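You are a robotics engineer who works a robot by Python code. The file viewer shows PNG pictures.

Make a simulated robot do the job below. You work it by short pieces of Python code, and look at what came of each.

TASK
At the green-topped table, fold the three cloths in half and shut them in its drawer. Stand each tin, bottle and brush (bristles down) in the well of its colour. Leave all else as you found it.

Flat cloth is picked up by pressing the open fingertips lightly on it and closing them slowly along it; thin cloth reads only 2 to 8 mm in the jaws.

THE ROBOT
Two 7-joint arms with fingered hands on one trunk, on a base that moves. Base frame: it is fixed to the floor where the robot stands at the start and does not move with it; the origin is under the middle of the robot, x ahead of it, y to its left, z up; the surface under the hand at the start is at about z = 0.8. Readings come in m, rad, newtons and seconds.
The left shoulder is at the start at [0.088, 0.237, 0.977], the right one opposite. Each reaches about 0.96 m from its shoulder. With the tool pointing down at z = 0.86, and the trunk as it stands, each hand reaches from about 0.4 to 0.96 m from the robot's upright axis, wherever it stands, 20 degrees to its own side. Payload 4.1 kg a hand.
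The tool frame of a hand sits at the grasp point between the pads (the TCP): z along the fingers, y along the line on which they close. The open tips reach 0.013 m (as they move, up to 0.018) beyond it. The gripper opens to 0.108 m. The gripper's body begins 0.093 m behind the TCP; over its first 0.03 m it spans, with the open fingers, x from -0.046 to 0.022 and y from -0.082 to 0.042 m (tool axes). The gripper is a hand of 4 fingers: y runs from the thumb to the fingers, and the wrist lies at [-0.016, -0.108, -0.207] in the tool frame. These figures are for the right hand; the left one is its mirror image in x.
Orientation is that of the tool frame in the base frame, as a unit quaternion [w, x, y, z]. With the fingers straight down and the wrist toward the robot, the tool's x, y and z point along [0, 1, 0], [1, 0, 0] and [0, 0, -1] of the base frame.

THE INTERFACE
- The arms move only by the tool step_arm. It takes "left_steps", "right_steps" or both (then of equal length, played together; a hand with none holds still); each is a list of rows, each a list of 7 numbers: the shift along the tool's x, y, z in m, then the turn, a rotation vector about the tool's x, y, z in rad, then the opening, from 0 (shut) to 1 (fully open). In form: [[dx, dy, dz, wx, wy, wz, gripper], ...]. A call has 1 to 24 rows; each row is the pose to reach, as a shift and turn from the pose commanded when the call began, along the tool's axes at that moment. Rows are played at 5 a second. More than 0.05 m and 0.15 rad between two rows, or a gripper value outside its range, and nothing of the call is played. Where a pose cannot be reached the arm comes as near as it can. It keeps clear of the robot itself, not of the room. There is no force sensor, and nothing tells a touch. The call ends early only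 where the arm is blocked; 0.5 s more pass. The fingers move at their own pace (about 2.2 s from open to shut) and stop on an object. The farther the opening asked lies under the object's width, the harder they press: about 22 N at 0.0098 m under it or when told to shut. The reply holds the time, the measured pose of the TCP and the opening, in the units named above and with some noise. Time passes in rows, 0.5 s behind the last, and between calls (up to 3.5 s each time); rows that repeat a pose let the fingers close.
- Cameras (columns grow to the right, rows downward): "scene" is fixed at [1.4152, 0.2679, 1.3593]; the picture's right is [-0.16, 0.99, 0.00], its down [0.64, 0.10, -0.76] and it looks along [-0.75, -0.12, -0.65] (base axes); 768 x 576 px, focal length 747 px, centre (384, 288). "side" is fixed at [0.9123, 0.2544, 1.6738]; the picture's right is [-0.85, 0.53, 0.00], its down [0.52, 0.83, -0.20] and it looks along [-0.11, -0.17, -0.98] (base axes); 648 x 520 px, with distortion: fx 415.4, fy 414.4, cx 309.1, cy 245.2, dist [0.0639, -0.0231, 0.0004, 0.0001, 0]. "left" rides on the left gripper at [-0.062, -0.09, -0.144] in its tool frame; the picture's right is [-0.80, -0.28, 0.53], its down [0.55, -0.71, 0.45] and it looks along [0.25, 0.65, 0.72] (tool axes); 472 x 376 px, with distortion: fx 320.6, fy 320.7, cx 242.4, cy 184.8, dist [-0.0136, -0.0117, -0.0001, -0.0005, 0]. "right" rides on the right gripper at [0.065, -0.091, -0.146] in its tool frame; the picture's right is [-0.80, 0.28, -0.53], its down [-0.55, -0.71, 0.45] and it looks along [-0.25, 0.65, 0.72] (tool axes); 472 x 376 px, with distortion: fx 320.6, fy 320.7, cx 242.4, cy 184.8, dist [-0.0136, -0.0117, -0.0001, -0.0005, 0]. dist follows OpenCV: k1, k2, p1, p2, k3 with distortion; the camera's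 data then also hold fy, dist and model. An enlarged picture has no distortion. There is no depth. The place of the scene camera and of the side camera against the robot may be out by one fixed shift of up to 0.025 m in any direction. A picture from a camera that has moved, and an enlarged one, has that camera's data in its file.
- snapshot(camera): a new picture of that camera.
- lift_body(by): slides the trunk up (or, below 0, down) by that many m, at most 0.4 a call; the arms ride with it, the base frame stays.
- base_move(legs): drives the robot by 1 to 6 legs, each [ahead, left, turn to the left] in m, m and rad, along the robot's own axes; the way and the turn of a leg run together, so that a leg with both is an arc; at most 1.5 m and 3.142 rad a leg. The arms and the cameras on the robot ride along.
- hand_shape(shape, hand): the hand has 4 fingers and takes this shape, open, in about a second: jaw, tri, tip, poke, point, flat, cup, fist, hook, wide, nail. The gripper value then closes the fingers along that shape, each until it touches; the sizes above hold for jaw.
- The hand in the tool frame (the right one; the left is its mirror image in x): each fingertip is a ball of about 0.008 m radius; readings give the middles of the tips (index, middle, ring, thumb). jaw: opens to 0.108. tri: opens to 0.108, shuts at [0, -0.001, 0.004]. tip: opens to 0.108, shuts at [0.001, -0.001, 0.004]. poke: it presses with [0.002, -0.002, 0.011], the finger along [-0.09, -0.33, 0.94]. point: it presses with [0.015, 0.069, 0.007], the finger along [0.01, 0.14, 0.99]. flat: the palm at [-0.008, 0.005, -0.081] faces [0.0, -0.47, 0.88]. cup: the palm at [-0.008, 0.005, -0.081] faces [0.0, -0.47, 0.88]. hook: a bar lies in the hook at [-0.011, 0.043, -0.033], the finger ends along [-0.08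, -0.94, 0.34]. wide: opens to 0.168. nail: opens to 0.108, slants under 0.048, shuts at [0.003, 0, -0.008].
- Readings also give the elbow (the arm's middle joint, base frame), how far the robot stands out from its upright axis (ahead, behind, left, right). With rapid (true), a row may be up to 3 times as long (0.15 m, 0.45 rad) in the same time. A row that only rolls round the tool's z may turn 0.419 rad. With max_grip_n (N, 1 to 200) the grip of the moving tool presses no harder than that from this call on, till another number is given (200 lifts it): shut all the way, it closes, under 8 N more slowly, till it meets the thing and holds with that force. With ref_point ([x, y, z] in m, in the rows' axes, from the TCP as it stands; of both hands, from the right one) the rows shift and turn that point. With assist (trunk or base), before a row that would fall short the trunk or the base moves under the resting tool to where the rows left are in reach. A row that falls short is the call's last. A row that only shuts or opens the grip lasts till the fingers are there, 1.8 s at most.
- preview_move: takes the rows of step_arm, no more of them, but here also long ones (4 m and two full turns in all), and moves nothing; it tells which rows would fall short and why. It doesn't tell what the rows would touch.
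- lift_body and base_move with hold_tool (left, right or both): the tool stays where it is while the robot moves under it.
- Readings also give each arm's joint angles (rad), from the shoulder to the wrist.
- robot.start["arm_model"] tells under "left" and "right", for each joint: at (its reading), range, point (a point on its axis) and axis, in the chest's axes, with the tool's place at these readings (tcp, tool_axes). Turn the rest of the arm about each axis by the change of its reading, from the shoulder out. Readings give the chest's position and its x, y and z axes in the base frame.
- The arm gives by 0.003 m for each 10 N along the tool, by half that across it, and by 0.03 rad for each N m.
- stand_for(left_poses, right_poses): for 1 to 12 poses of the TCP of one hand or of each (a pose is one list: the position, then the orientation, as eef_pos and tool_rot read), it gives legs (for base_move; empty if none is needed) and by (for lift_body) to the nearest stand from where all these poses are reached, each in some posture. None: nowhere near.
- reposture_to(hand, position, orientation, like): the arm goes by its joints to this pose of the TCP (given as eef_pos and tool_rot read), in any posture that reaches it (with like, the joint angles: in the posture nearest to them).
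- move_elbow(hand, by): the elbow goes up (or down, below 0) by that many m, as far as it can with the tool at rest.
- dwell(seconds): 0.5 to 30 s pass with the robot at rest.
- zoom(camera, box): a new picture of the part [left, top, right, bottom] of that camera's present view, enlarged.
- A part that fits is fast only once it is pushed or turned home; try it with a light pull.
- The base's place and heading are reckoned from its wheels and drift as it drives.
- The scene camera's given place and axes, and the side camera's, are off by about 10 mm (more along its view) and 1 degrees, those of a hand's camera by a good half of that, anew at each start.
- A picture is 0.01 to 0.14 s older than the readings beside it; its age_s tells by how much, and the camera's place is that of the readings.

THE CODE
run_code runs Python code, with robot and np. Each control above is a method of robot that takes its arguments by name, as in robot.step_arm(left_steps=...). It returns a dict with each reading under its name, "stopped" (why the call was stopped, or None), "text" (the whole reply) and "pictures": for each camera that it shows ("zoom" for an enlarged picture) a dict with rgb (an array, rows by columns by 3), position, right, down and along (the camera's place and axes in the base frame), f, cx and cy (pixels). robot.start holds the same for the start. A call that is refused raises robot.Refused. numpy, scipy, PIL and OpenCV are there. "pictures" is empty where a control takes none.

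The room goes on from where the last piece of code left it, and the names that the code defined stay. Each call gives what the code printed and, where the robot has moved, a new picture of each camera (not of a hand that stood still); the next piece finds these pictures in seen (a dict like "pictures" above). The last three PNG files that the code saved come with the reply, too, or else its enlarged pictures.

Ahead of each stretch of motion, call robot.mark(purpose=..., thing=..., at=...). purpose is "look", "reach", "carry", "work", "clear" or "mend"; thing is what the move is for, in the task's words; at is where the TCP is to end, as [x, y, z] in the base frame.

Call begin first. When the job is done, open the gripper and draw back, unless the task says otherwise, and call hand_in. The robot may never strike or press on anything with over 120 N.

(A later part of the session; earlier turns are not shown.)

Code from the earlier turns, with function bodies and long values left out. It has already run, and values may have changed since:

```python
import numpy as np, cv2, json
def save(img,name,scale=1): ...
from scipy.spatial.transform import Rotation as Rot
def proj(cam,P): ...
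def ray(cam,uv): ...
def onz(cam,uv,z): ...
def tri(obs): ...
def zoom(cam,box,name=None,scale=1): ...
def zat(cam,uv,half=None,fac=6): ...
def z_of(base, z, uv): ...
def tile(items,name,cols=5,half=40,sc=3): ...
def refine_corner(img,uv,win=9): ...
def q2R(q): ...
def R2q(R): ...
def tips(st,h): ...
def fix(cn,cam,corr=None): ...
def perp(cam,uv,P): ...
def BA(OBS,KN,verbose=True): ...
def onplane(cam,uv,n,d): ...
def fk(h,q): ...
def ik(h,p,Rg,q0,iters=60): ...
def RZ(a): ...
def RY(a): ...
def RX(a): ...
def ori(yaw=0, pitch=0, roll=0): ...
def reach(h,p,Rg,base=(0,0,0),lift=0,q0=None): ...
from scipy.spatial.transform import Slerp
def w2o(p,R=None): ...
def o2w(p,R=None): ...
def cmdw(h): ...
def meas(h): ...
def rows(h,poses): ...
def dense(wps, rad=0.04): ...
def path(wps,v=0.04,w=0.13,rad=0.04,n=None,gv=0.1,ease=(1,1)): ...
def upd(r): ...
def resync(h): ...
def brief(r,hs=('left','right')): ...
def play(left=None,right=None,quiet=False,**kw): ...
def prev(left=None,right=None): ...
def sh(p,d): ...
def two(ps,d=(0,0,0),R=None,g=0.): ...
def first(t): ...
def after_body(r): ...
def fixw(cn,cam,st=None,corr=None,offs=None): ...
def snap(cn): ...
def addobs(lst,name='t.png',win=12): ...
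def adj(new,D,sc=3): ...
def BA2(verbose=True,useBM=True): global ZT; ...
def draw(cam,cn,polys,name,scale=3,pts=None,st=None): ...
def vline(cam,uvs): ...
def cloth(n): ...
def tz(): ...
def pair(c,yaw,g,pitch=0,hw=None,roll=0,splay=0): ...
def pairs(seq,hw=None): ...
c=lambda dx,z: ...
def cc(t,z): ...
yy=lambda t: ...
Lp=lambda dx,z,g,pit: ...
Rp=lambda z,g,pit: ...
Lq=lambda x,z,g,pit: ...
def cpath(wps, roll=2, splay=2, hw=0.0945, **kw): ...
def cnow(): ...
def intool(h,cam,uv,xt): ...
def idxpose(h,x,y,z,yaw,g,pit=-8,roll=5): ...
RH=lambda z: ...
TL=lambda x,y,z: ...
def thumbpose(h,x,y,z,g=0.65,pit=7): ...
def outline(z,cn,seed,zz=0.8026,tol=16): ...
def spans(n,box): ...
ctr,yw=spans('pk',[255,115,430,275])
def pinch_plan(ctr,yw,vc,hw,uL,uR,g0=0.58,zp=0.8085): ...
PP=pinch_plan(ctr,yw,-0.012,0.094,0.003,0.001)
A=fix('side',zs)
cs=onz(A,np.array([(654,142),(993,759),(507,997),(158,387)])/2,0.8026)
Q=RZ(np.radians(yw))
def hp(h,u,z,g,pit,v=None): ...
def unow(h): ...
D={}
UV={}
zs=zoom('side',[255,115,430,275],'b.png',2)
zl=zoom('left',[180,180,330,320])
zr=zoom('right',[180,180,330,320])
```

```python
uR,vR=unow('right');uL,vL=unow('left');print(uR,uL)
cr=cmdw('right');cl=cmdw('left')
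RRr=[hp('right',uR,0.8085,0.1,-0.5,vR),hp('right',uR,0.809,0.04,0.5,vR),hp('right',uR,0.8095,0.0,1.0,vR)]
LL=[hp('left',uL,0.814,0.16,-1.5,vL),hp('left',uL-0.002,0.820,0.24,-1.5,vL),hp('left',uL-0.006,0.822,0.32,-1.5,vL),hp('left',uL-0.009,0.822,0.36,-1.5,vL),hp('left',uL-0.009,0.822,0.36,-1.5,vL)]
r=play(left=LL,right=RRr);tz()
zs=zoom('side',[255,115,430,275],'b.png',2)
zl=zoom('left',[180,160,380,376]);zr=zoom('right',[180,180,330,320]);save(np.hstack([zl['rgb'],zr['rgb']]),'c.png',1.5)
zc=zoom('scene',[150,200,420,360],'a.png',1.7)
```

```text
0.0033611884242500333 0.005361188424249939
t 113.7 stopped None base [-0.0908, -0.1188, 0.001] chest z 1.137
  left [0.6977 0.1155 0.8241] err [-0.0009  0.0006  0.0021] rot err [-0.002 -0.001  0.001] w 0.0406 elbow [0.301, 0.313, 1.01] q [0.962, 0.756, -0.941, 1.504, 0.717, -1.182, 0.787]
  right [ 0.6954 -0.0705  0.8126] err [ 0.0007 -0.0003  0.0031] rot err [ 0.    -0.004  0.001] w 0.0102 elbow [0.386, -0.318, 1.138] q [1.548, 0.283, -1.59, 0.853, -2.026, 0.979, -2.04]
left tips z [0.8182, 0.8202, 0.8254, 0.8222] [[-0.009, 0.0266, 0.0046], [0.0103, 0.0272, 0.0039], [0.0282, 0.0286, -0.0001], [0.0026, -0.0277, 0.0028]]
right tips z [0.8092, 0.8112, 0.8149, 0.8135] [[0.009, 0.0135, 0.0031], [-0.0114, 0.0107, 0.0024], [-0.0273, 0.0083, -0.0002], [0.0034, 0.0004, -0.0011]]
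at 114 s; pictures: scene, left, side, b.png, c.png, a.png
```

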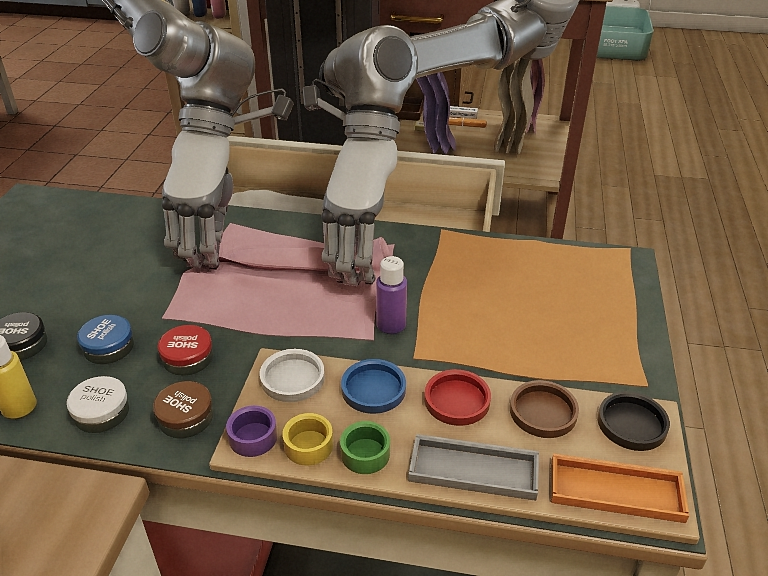

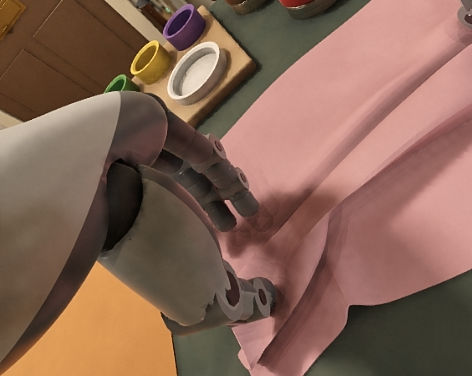

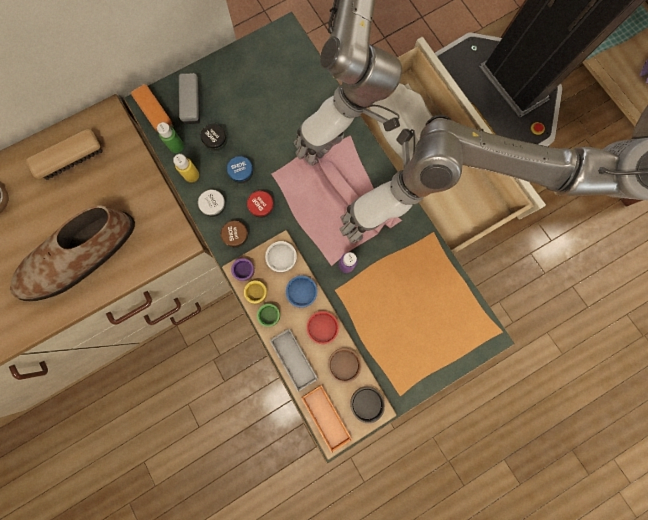

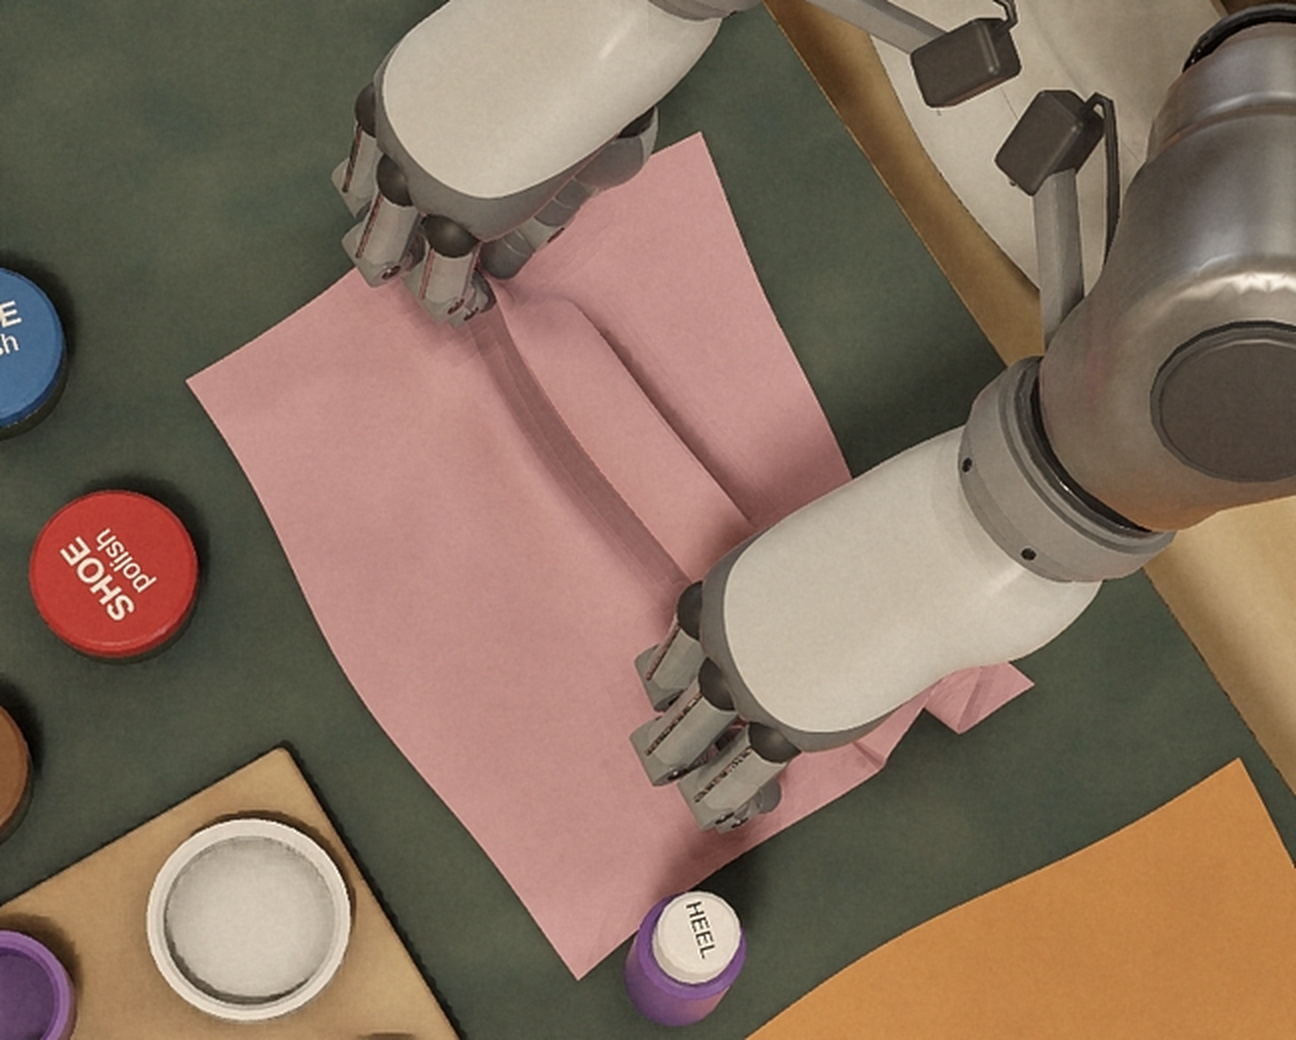

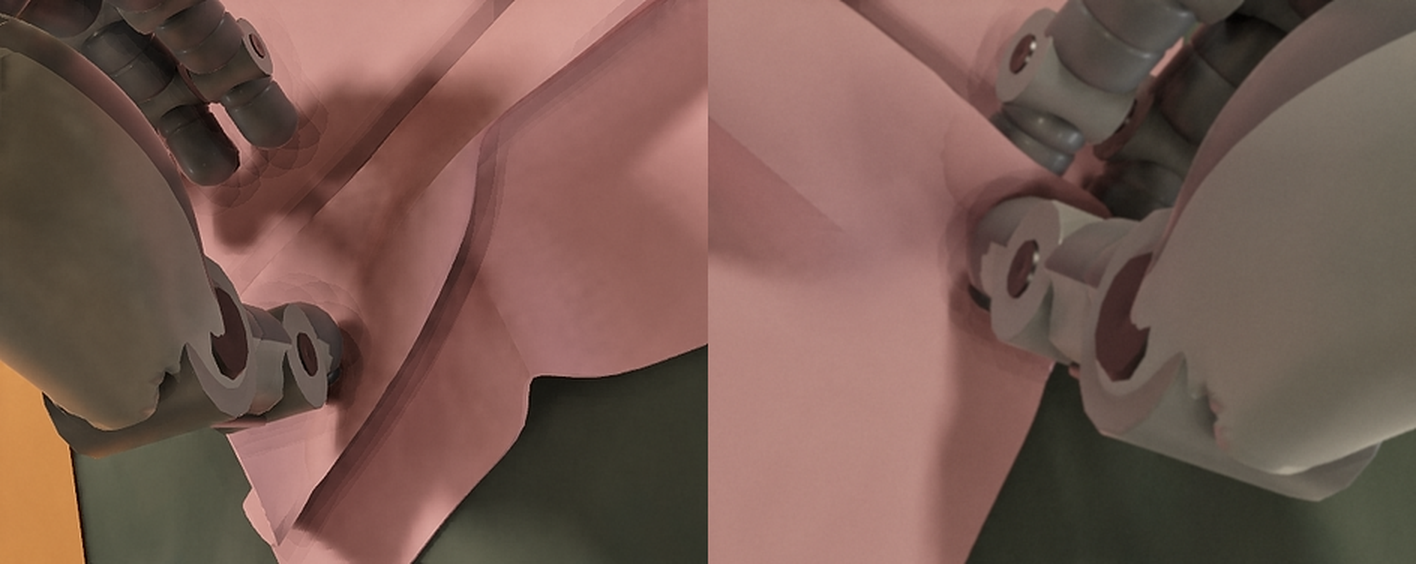

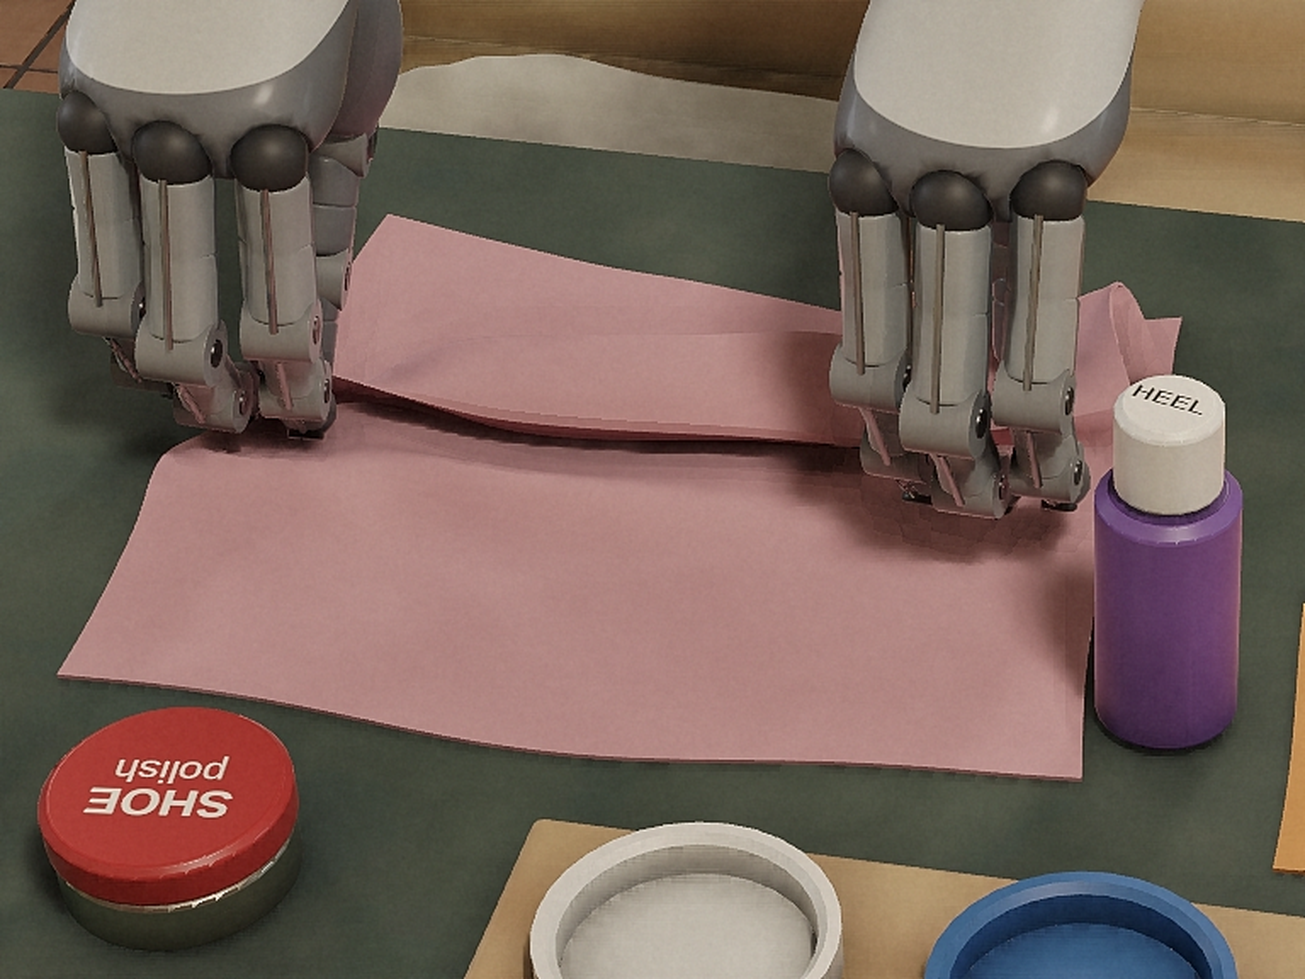

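```python
Lc=fixw('left',zl);print('near edge',onz(Lc,np.array([(415,562),(480,480),(530,400)])/1.5,0.803),'near nose',onz(Lc,np.array([(300,525),(400,390),(470,250)])/1.5,0.812))
TP=lambda x,y,z:thumbpose('left',x,y,z,0.55,12)
ty=0.128
LL=path([cmdw('left'),TP(0.645,ty-0.003,0.832),TP(0.6325,ty,0.822),TP(0.6325,ty,0.8045)],v=[0.02,0.012,0.008],w=0.11,rad=0.006)+path([TP(0.6325,ty,0.8045),TP(0.580,ty+0.002,0.8045)],v=0.009)+path([TP(0.580,ty+0.002,0.8045),TP(0.581,ty+0.002,0.825),TP(0.605,ty-0.004,0.838)],v=0.012,rad=0.008,ease=(0,0))
print(len(LL),first(prev(left=LL[:24])))
r=play(left=LL);tz()
zs=zoom('side',[255,115,430,275],'b.png',2)
zc=zoom('scene',[150,200,420,360],'a.png',1.7)
```

```text
near edge [[0.6295 0.1271 0.803 ]
 [0.635  0.1075 0.803 ]
 [0.6417 0.0907 0.803 ]] near nose [[0.6442 0.1424 0.812 ]
 [0.6544 0.11   0.812 ]
 [0.669  0.0824 0.812 ]]
20 every row is in reach
t 118.2 stopped None base [-0.0908, -0.1188, 0.001] chest z 1.1376
  left [0.6396 0.1195 0.8507] err [-0.0014  0.0011  0.0019] rot err [ 0.004 -0.002 -0.002] w 0.0598 elbow [0.236, 0.37, 0.98] q [0.745, 0.885, -0.855, 1.873, 0.415, -1.148, 1.045]
left tips z [0.8543, 0.8544, 0.8585, 0.8396] [[-0.009, 0.0368, 0.0042], [0.0099, 0.0377, 0.0043], [0.028, 0.0379, 0.0003], [0.0036, -0.0375, 0.0033]]
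right tips z [0.8085, 0.8113, 0.815, 0.8136] [[0.0088, 0.0127, 0.0039], [-0.0114, 0.0107, 0.0024], [-0.0273, 0.0083, -0.0002], [0.0034, 0.0004, -0.0011]]
at 118 s; pictures: scene, left, side, b.png, a.png
```

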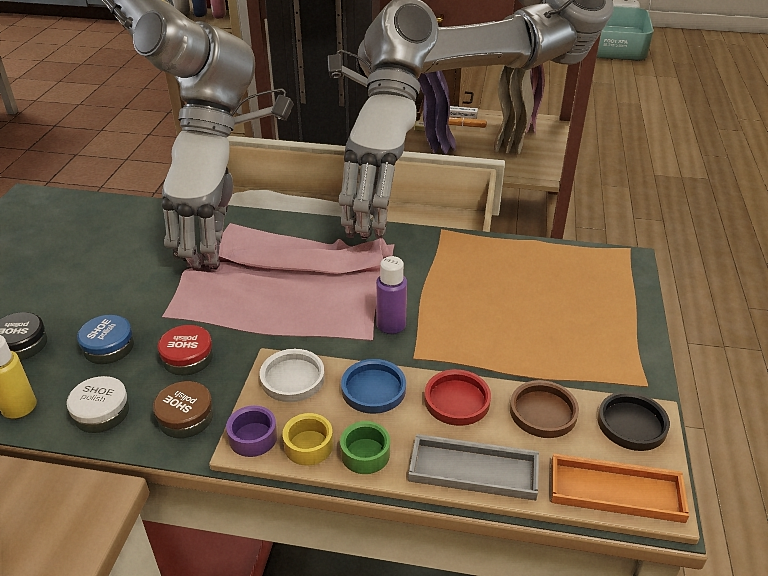

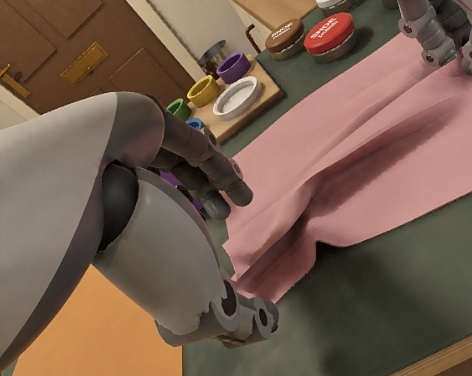

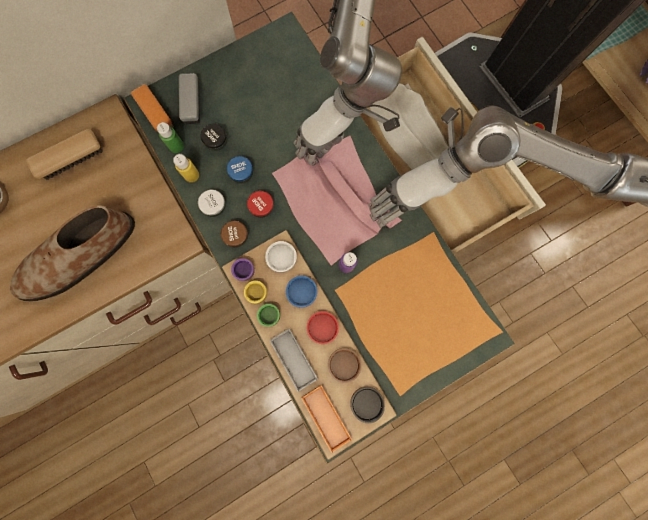

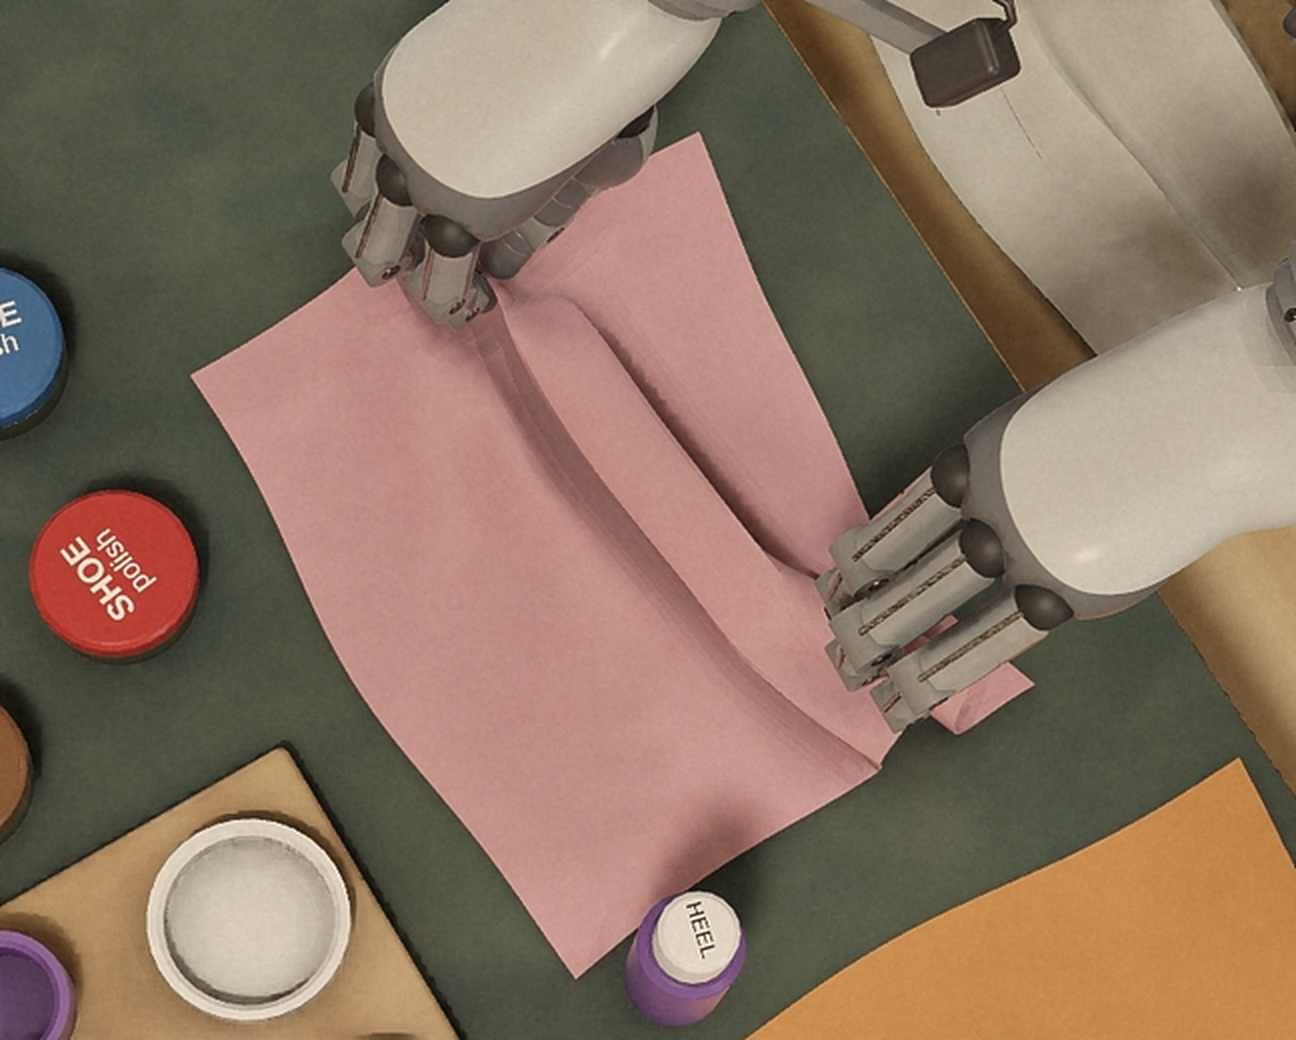

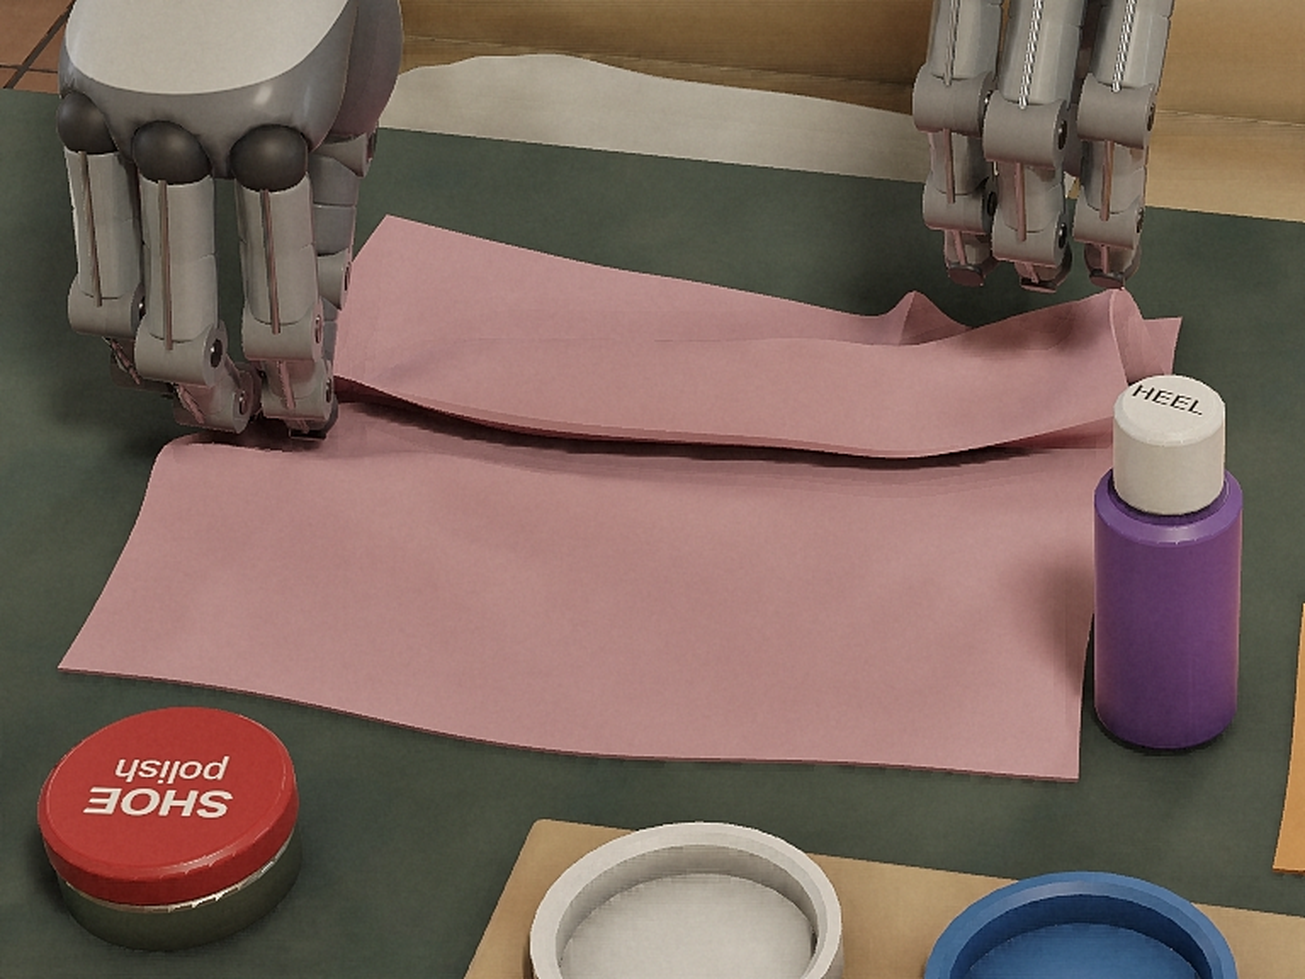

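```python
TP=lambda x,y,z:thumbpose('left',x,y,z,0.55,9)
ty=0.122
LL=path([cmdw('left'),TP(0.655,ty,0.84),TP(0.660,ty,0.8065)],v=[0.022,0.01],w=0.11,rad=0.008)+path([TP(0.660,ty,0.8065),TP(0.614,ty+0.002,0.8055)],v=0.009)+path([TP(0.614,ty+0.002,0.8055),TP(0.615,ty+0.002,0.828),TP(0.628,ty-0.002,0.838)],v=0.012,rad=0.008,ease=(0,0))
print(len(LL))
r=play(left=LL);tz()
zs=zoom('side',[255,115,430,275],'b.png',2)
zc=zoom('scene',[150,200,420,360],'a.png',1.7)
```

```text
19
t 122.5 stopped None base [-0.0908, -0.1188, 0.001] chest z 1.1384
  left [0.6631 0.1146 0.8484] err [-0.0014  0.0003  0.0015] rot err [-0.004 -0.001 -0.004] w 0.0605 elbow [0.257, 0.353, 0.987] q [0.806, 0.843, -0.86, 1.768, 0.501, -1.145, 0.988]
left tips z [0.8501, 0.8501, 0.854, 0.8392] [[-0.009, 0.0368, 0.0042], [0.0099, 0.0377, 0.0043], [0.028, 0.0379, 0.0003], [0.0036, -0.0375, 0.0033]]
right tips z [0.8085, 0.8113, 0.815, 0.8136] [[0.0088, 0.0127, 0.0039], [-0.0114, 0.0107, 0.0024], [-0.0273, 0.0083, -0.0002], [0.0034, 0.0004, -0.0011]]
at 122 s; pictures: scene, left, side, b.png, a.png
```

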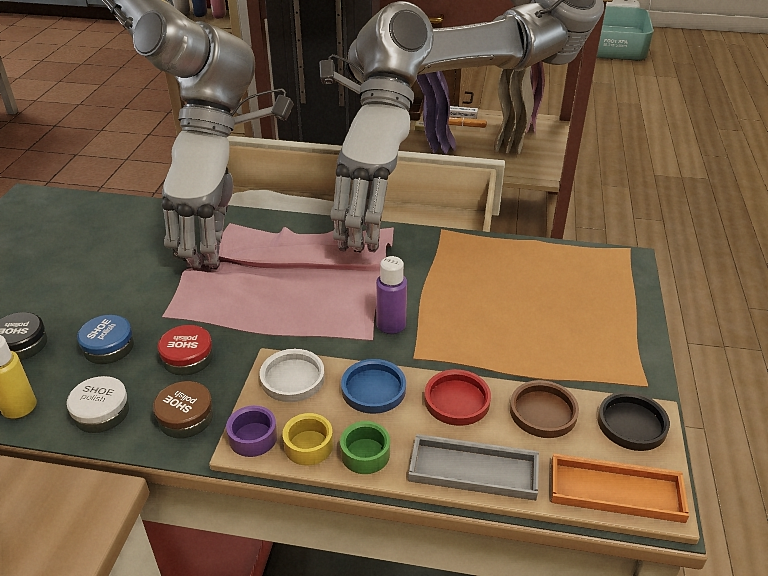

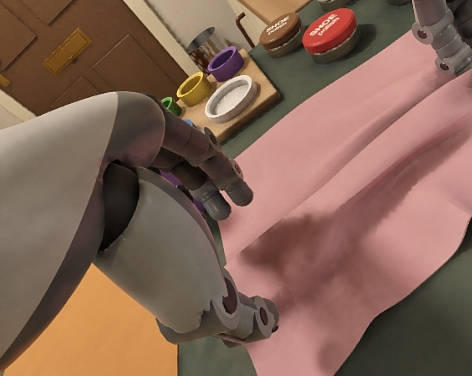

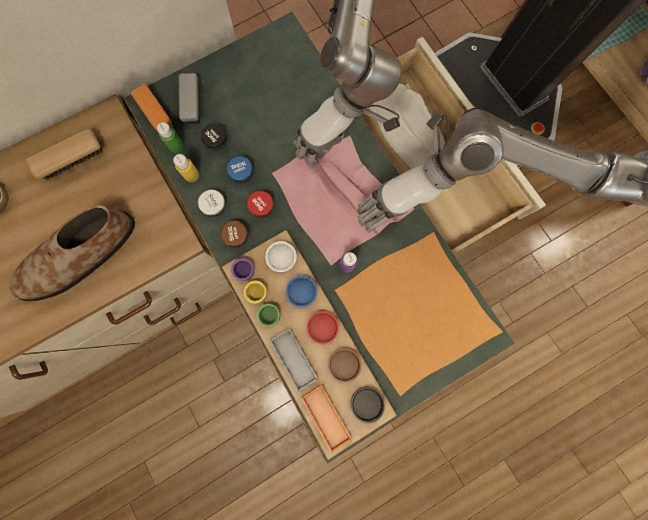

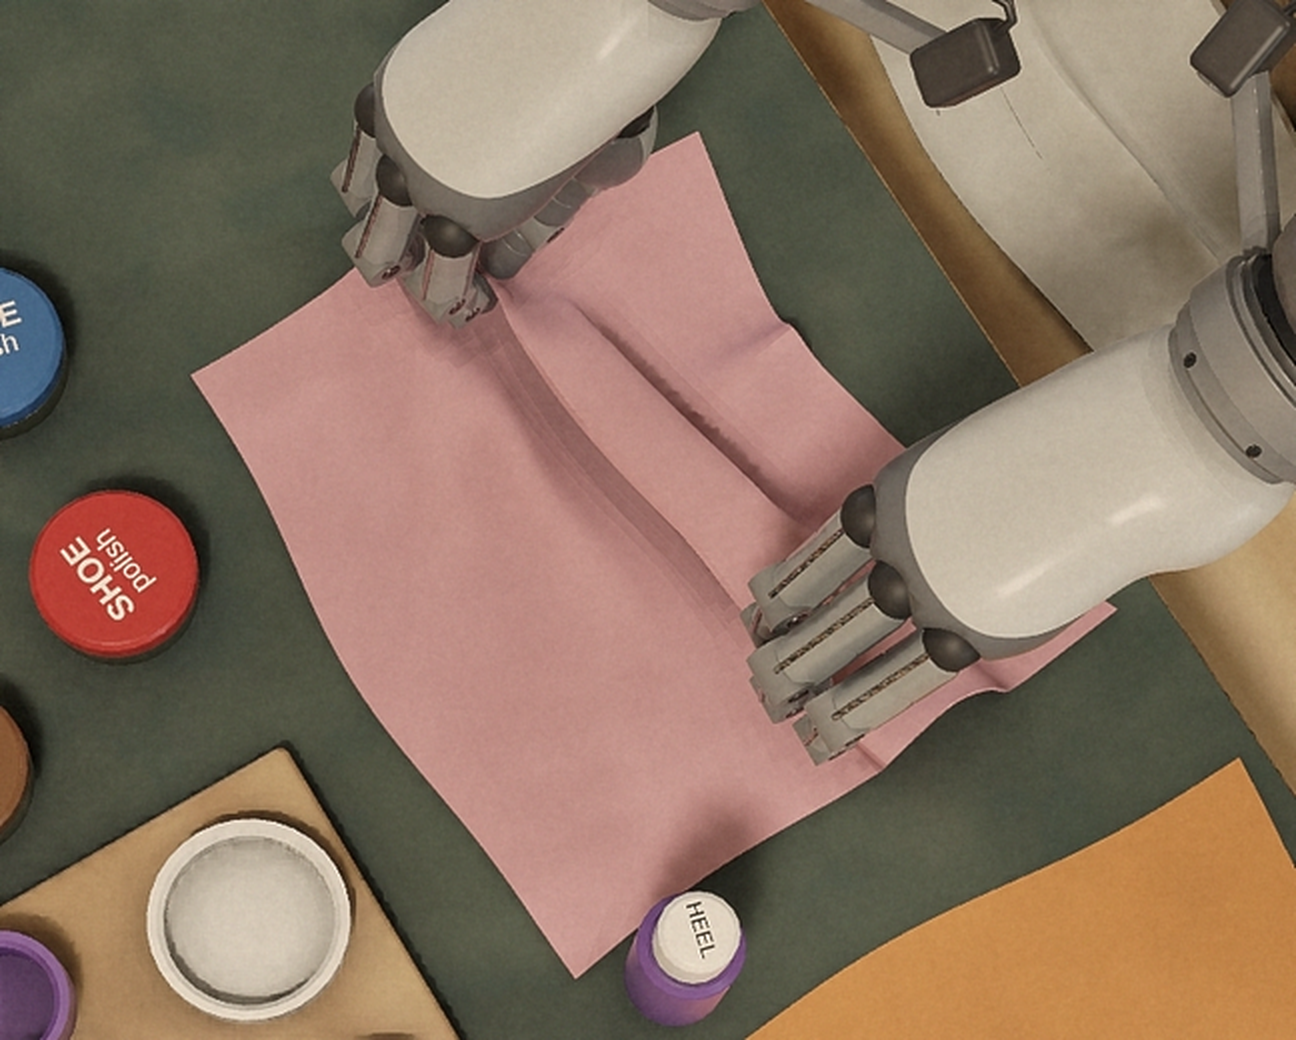

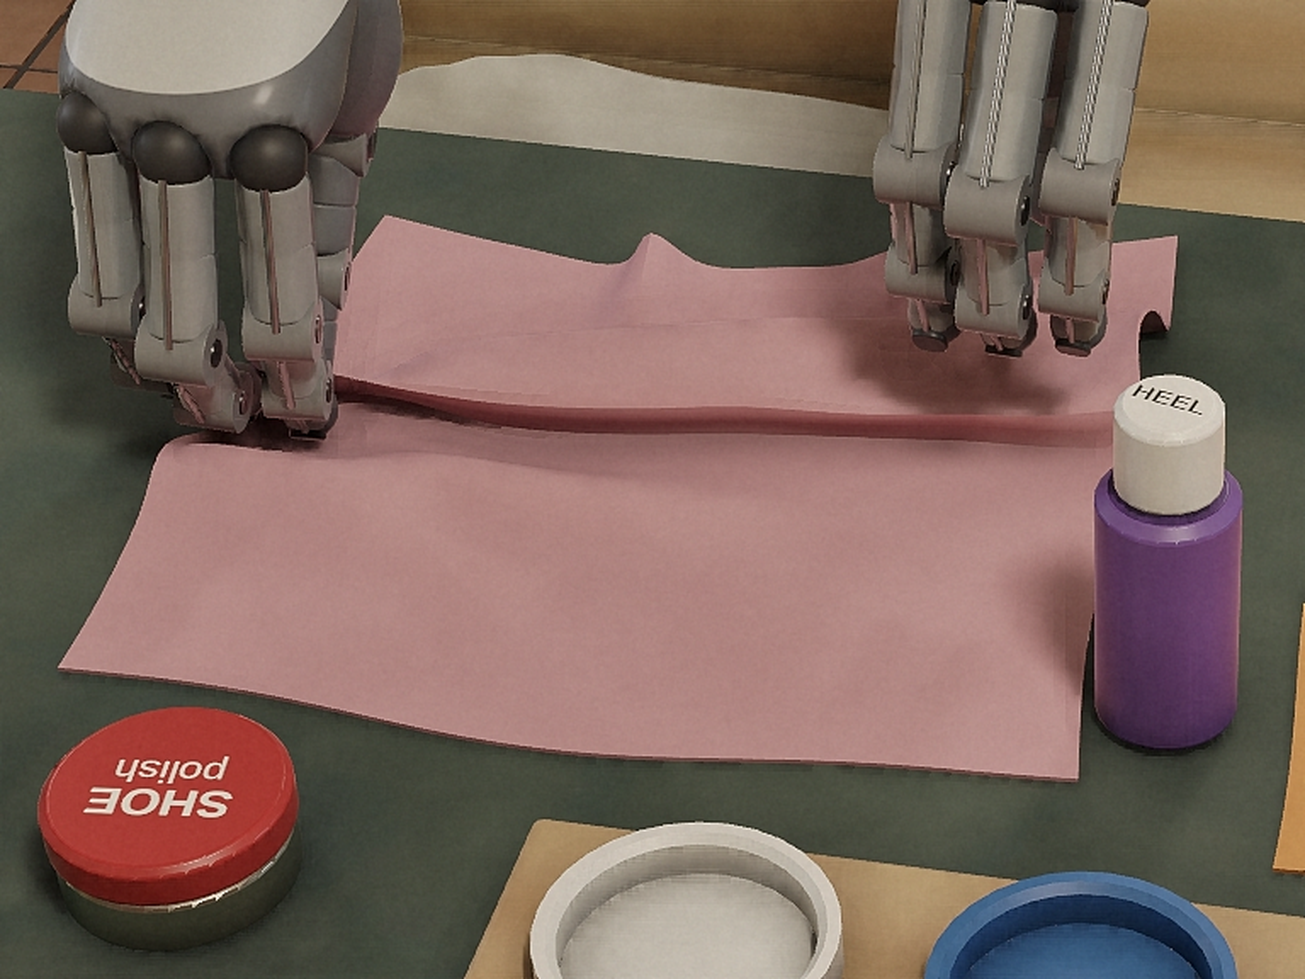

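```python
A=fix('side',zs);print(onz(A,np.array([(575,978),(500,872),(440,795),(1117,608),(882,770),(191,376),(698,131)])/2,0.8026))
fe=onz(A,np.array([(575,978),(500,872),(440,795)])/2,0.8026);xf=np.interp(0.108,fe[::-1,1],fe[::-1,0]);print('far edge',xf)
xc=xf-0.117
def lp(x,z,g,pit): return (np.array([x,0.1155,z]),ori(-3,pit,4),g)
LL=path([cmdw('left'),lp(xc,0.83,0.35,3),lp(xc,0.808,0.35,2.3)],v=[0.018,0.008],w=0.1,rad=0.008,gv=0.07)+[lp(xc,0.808,0.35,2.3)]
for g,dx,pit in((0.32,0.0,2.0),(0.29,-0.001,1.3),(0.26,-0.003,0.3),(0.23,-0.005,-0.7),(0.2,-0.007,-1.3),(0.16,-0.009,-1.5),(0.12,-0.010,-1),(0.07,-0.010,0),(0.0,-0.010,1)): LL.append(lp(xc+dx,0.808,g,pit))
print(len(LL))
r=play(left=LL);tz()
zs=zoom('side',[255,115,430,275],'b.png',2)
zl=zoom('left',[180,180,330,320]);zr=zoom('right',[180,180,330,320]);save(np.hstack([zl['rgb'],zr['rgb']]),'c.png',1.5)
zc=zoom('scene',[150,200,420,360],'a.png',1.7)
```

```text
[[ 0.8067  0.1577  0.8026]
 [ 0.8087  0.1142  0.8026]
 [ 0.8117  0.0813  0.8026]
 [ 0.5817  0.1481  0.8026]
 [ 0.681   0.1528  0.8026]
 [ 0.8062 -0.0909  0.8026]
 [ 0.6071 -0.0743  0.8026]]
far edge 0.8092591772640324
18
t 126.8 stopped None base [-0.0908, -0.1188, 0.001] chest z 1.1369
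  left [0.6818 0.1164 0.8135] err [-0.0004  0.0009  0.0055] rot err [-0.    -0.008 -0.   ] w 0.0093 elbow [0.286, 0.323, 0.993] q [0.897, 0.77, -0.937, 1.588, 0.597, -1.194, 0.908]
left tips z [0.8092, 0.8126, 0.8161, 0.8138] [[-0.0082, 0.0135, 0.0041], [0.0099, 0.0107, 0.0019], [0.0272, 0.0067, -0.0005], [-0.0018, -0.0027, -0.0005]]
right tips z [0.8085, 0.8113, 0.8147, 0.8136] [[0.0088, 0.0127, 0.0039], [-0.0114, 0.0107, 0.0024], [-0.0263, 0.0081, 0.0], [0.0034, 0.0004, -0.0011]]
at 127 s; pictures: scene, left, side, b.png, c.png, a.png
```

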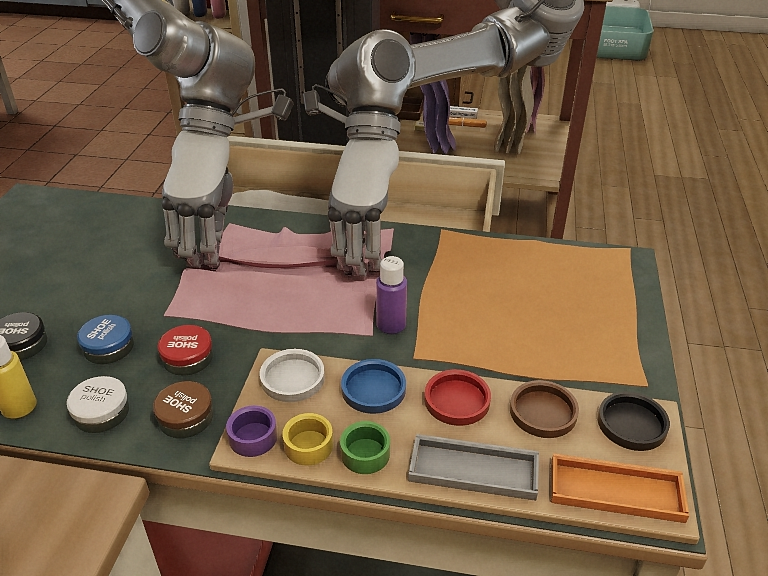

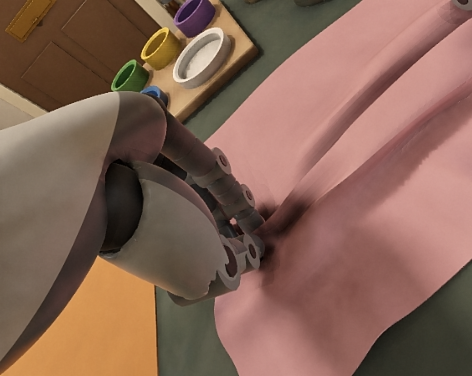

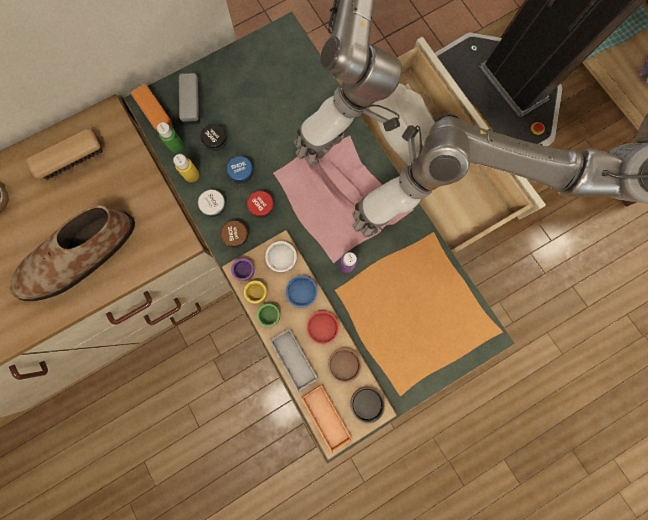

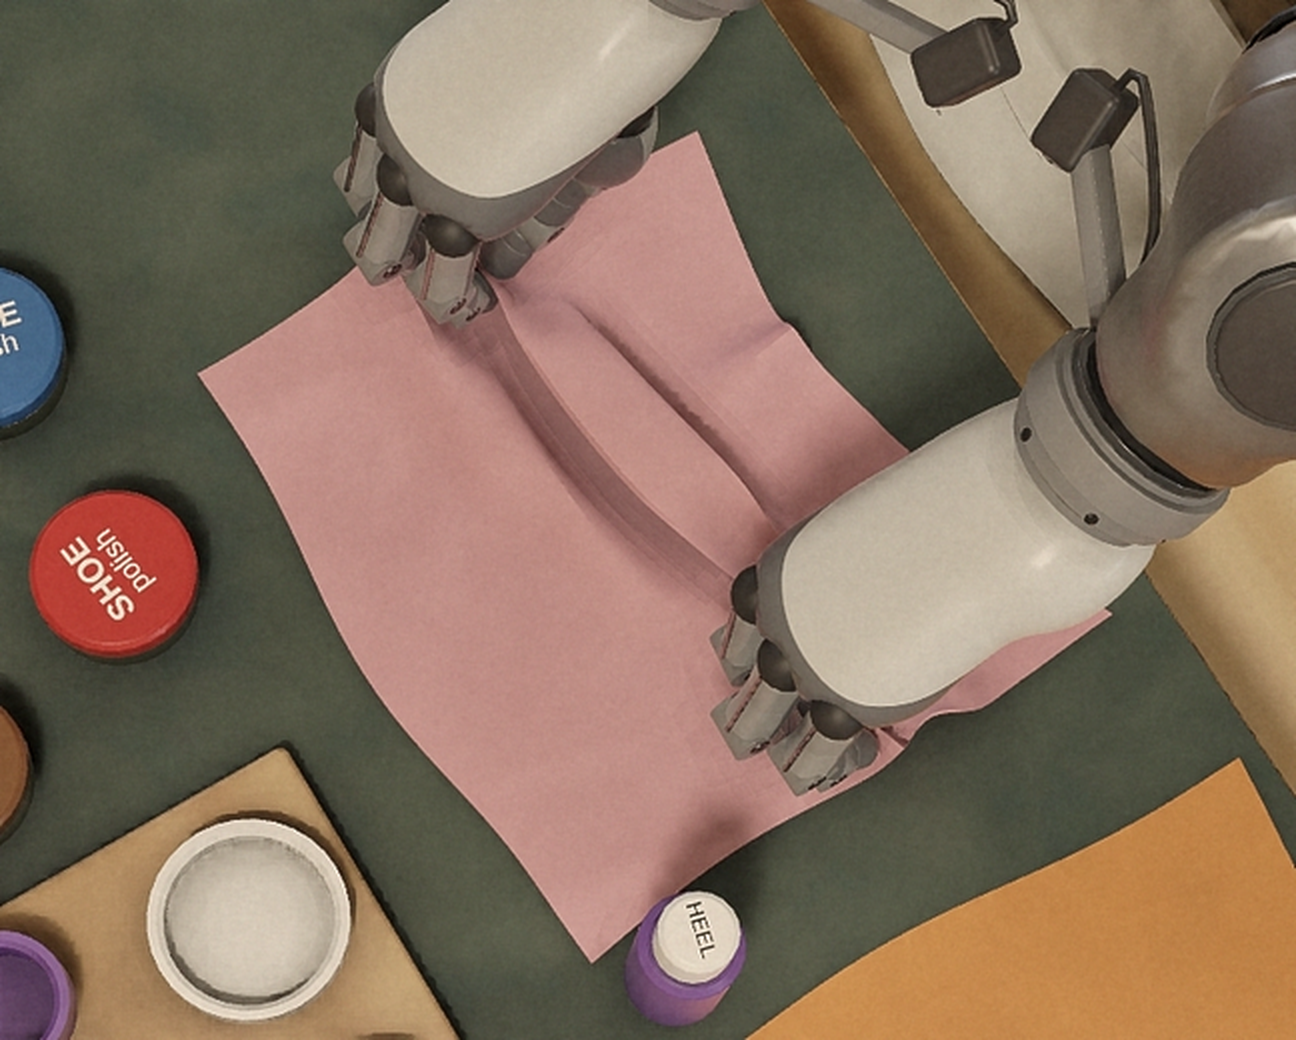

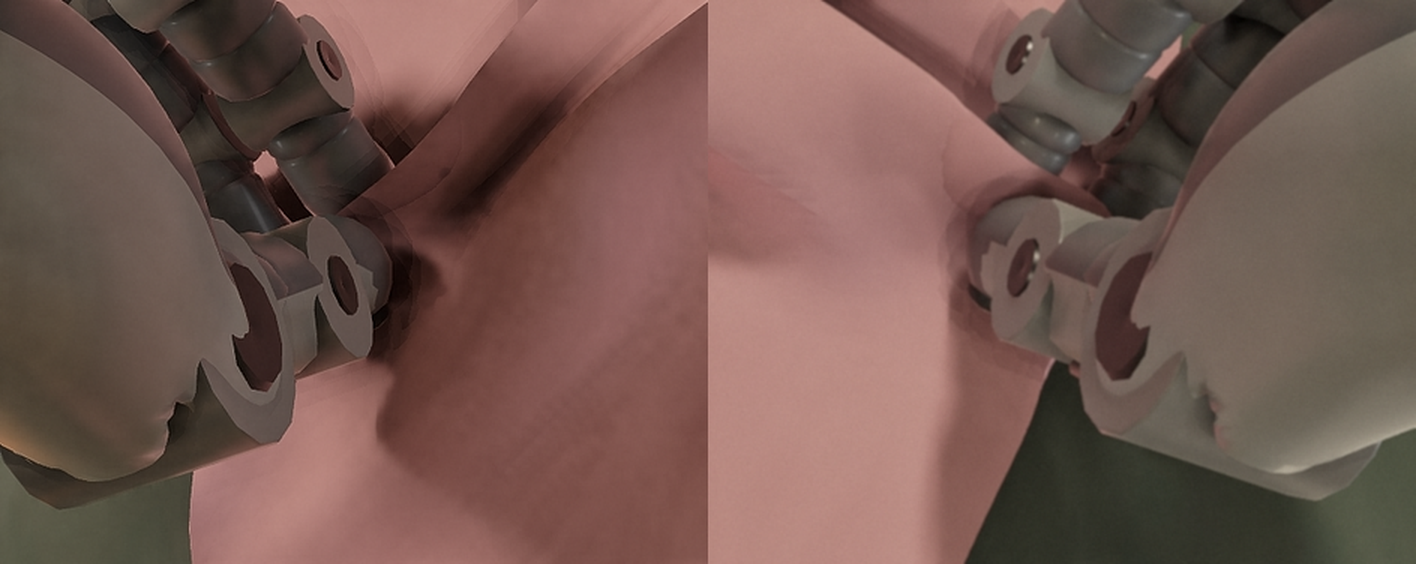

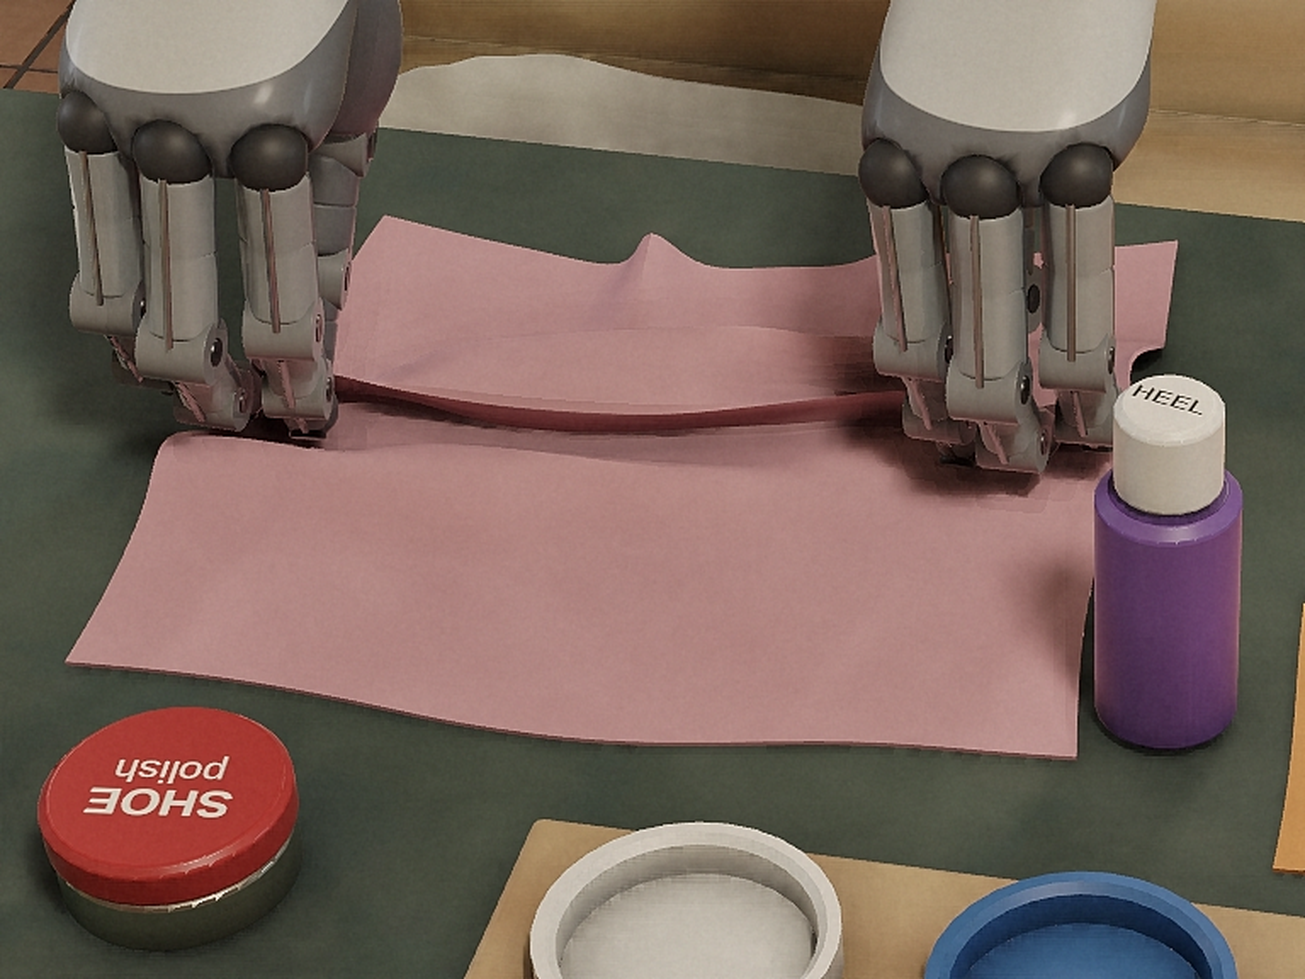

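```python
robot.mark(purpose='work',thing='pink cloth',at=[0.66,0.022,0.93])
l0=cmdw('left');r0=cmdw('right')
LL=path([l0,(l0[0]+(0.0,-0.001,0.04),l0[1],0)],v=0.009,ease=(1,0));RRr=path([r0,(r0[0]+(-0.004,0.001,0.039),r0[1],0)],v=0.009,ease=(1,0))
r=play(left=LL,right=RRr);tz()
zc=zoom('scene',[150,170,420,350],'a.png',1.7)
```

```text
t 129.2 stopped None base [-0.0908, -0.1188, 0.001] chest z 1.1368
  left [0.6814 0.1153 0.8493] err [-0.0008  0.0008  0.0013] rot err [-0.002 -0.003 -0.   ] w 0.0074 elbow [0.291, 0.327, 1.01] q [0.935, 0.792, -0.908, 1.634, 0.648, -1.262, 0.895]
  right [ 0.6897 -0.0693  0.8494] err [-0.001  -0.0001  0.0009] rot err [ 0.    -0.001  0.003] w 0.009 elbow [0.387, -0.327, 1.163] q [1.6, 0.326, -1.576, 0.927, -1.997, 1.03, -2.035]
left tips z [0.8449, 0.8457, 0.8516, 0.8487] [[-0.0082, 0.0135, 0.0041], [0.0083, 0.0114, 0.0044], [0.0271, 0.0058, -0.0003], [-0.0023, -0.0021, 0.0004]]
right tips z [0.8451, 0.8471, 0.8514, 0.8503] [[0.0088, 0.0127, 0.0039], [-0.0113, 0.0101, 0.0033], [-0.0263, 0.0081, 0.0], [0.0034, 0.0004, -0.0011]]
at 129 s; pictures: scene, right, left, side, a.png
```

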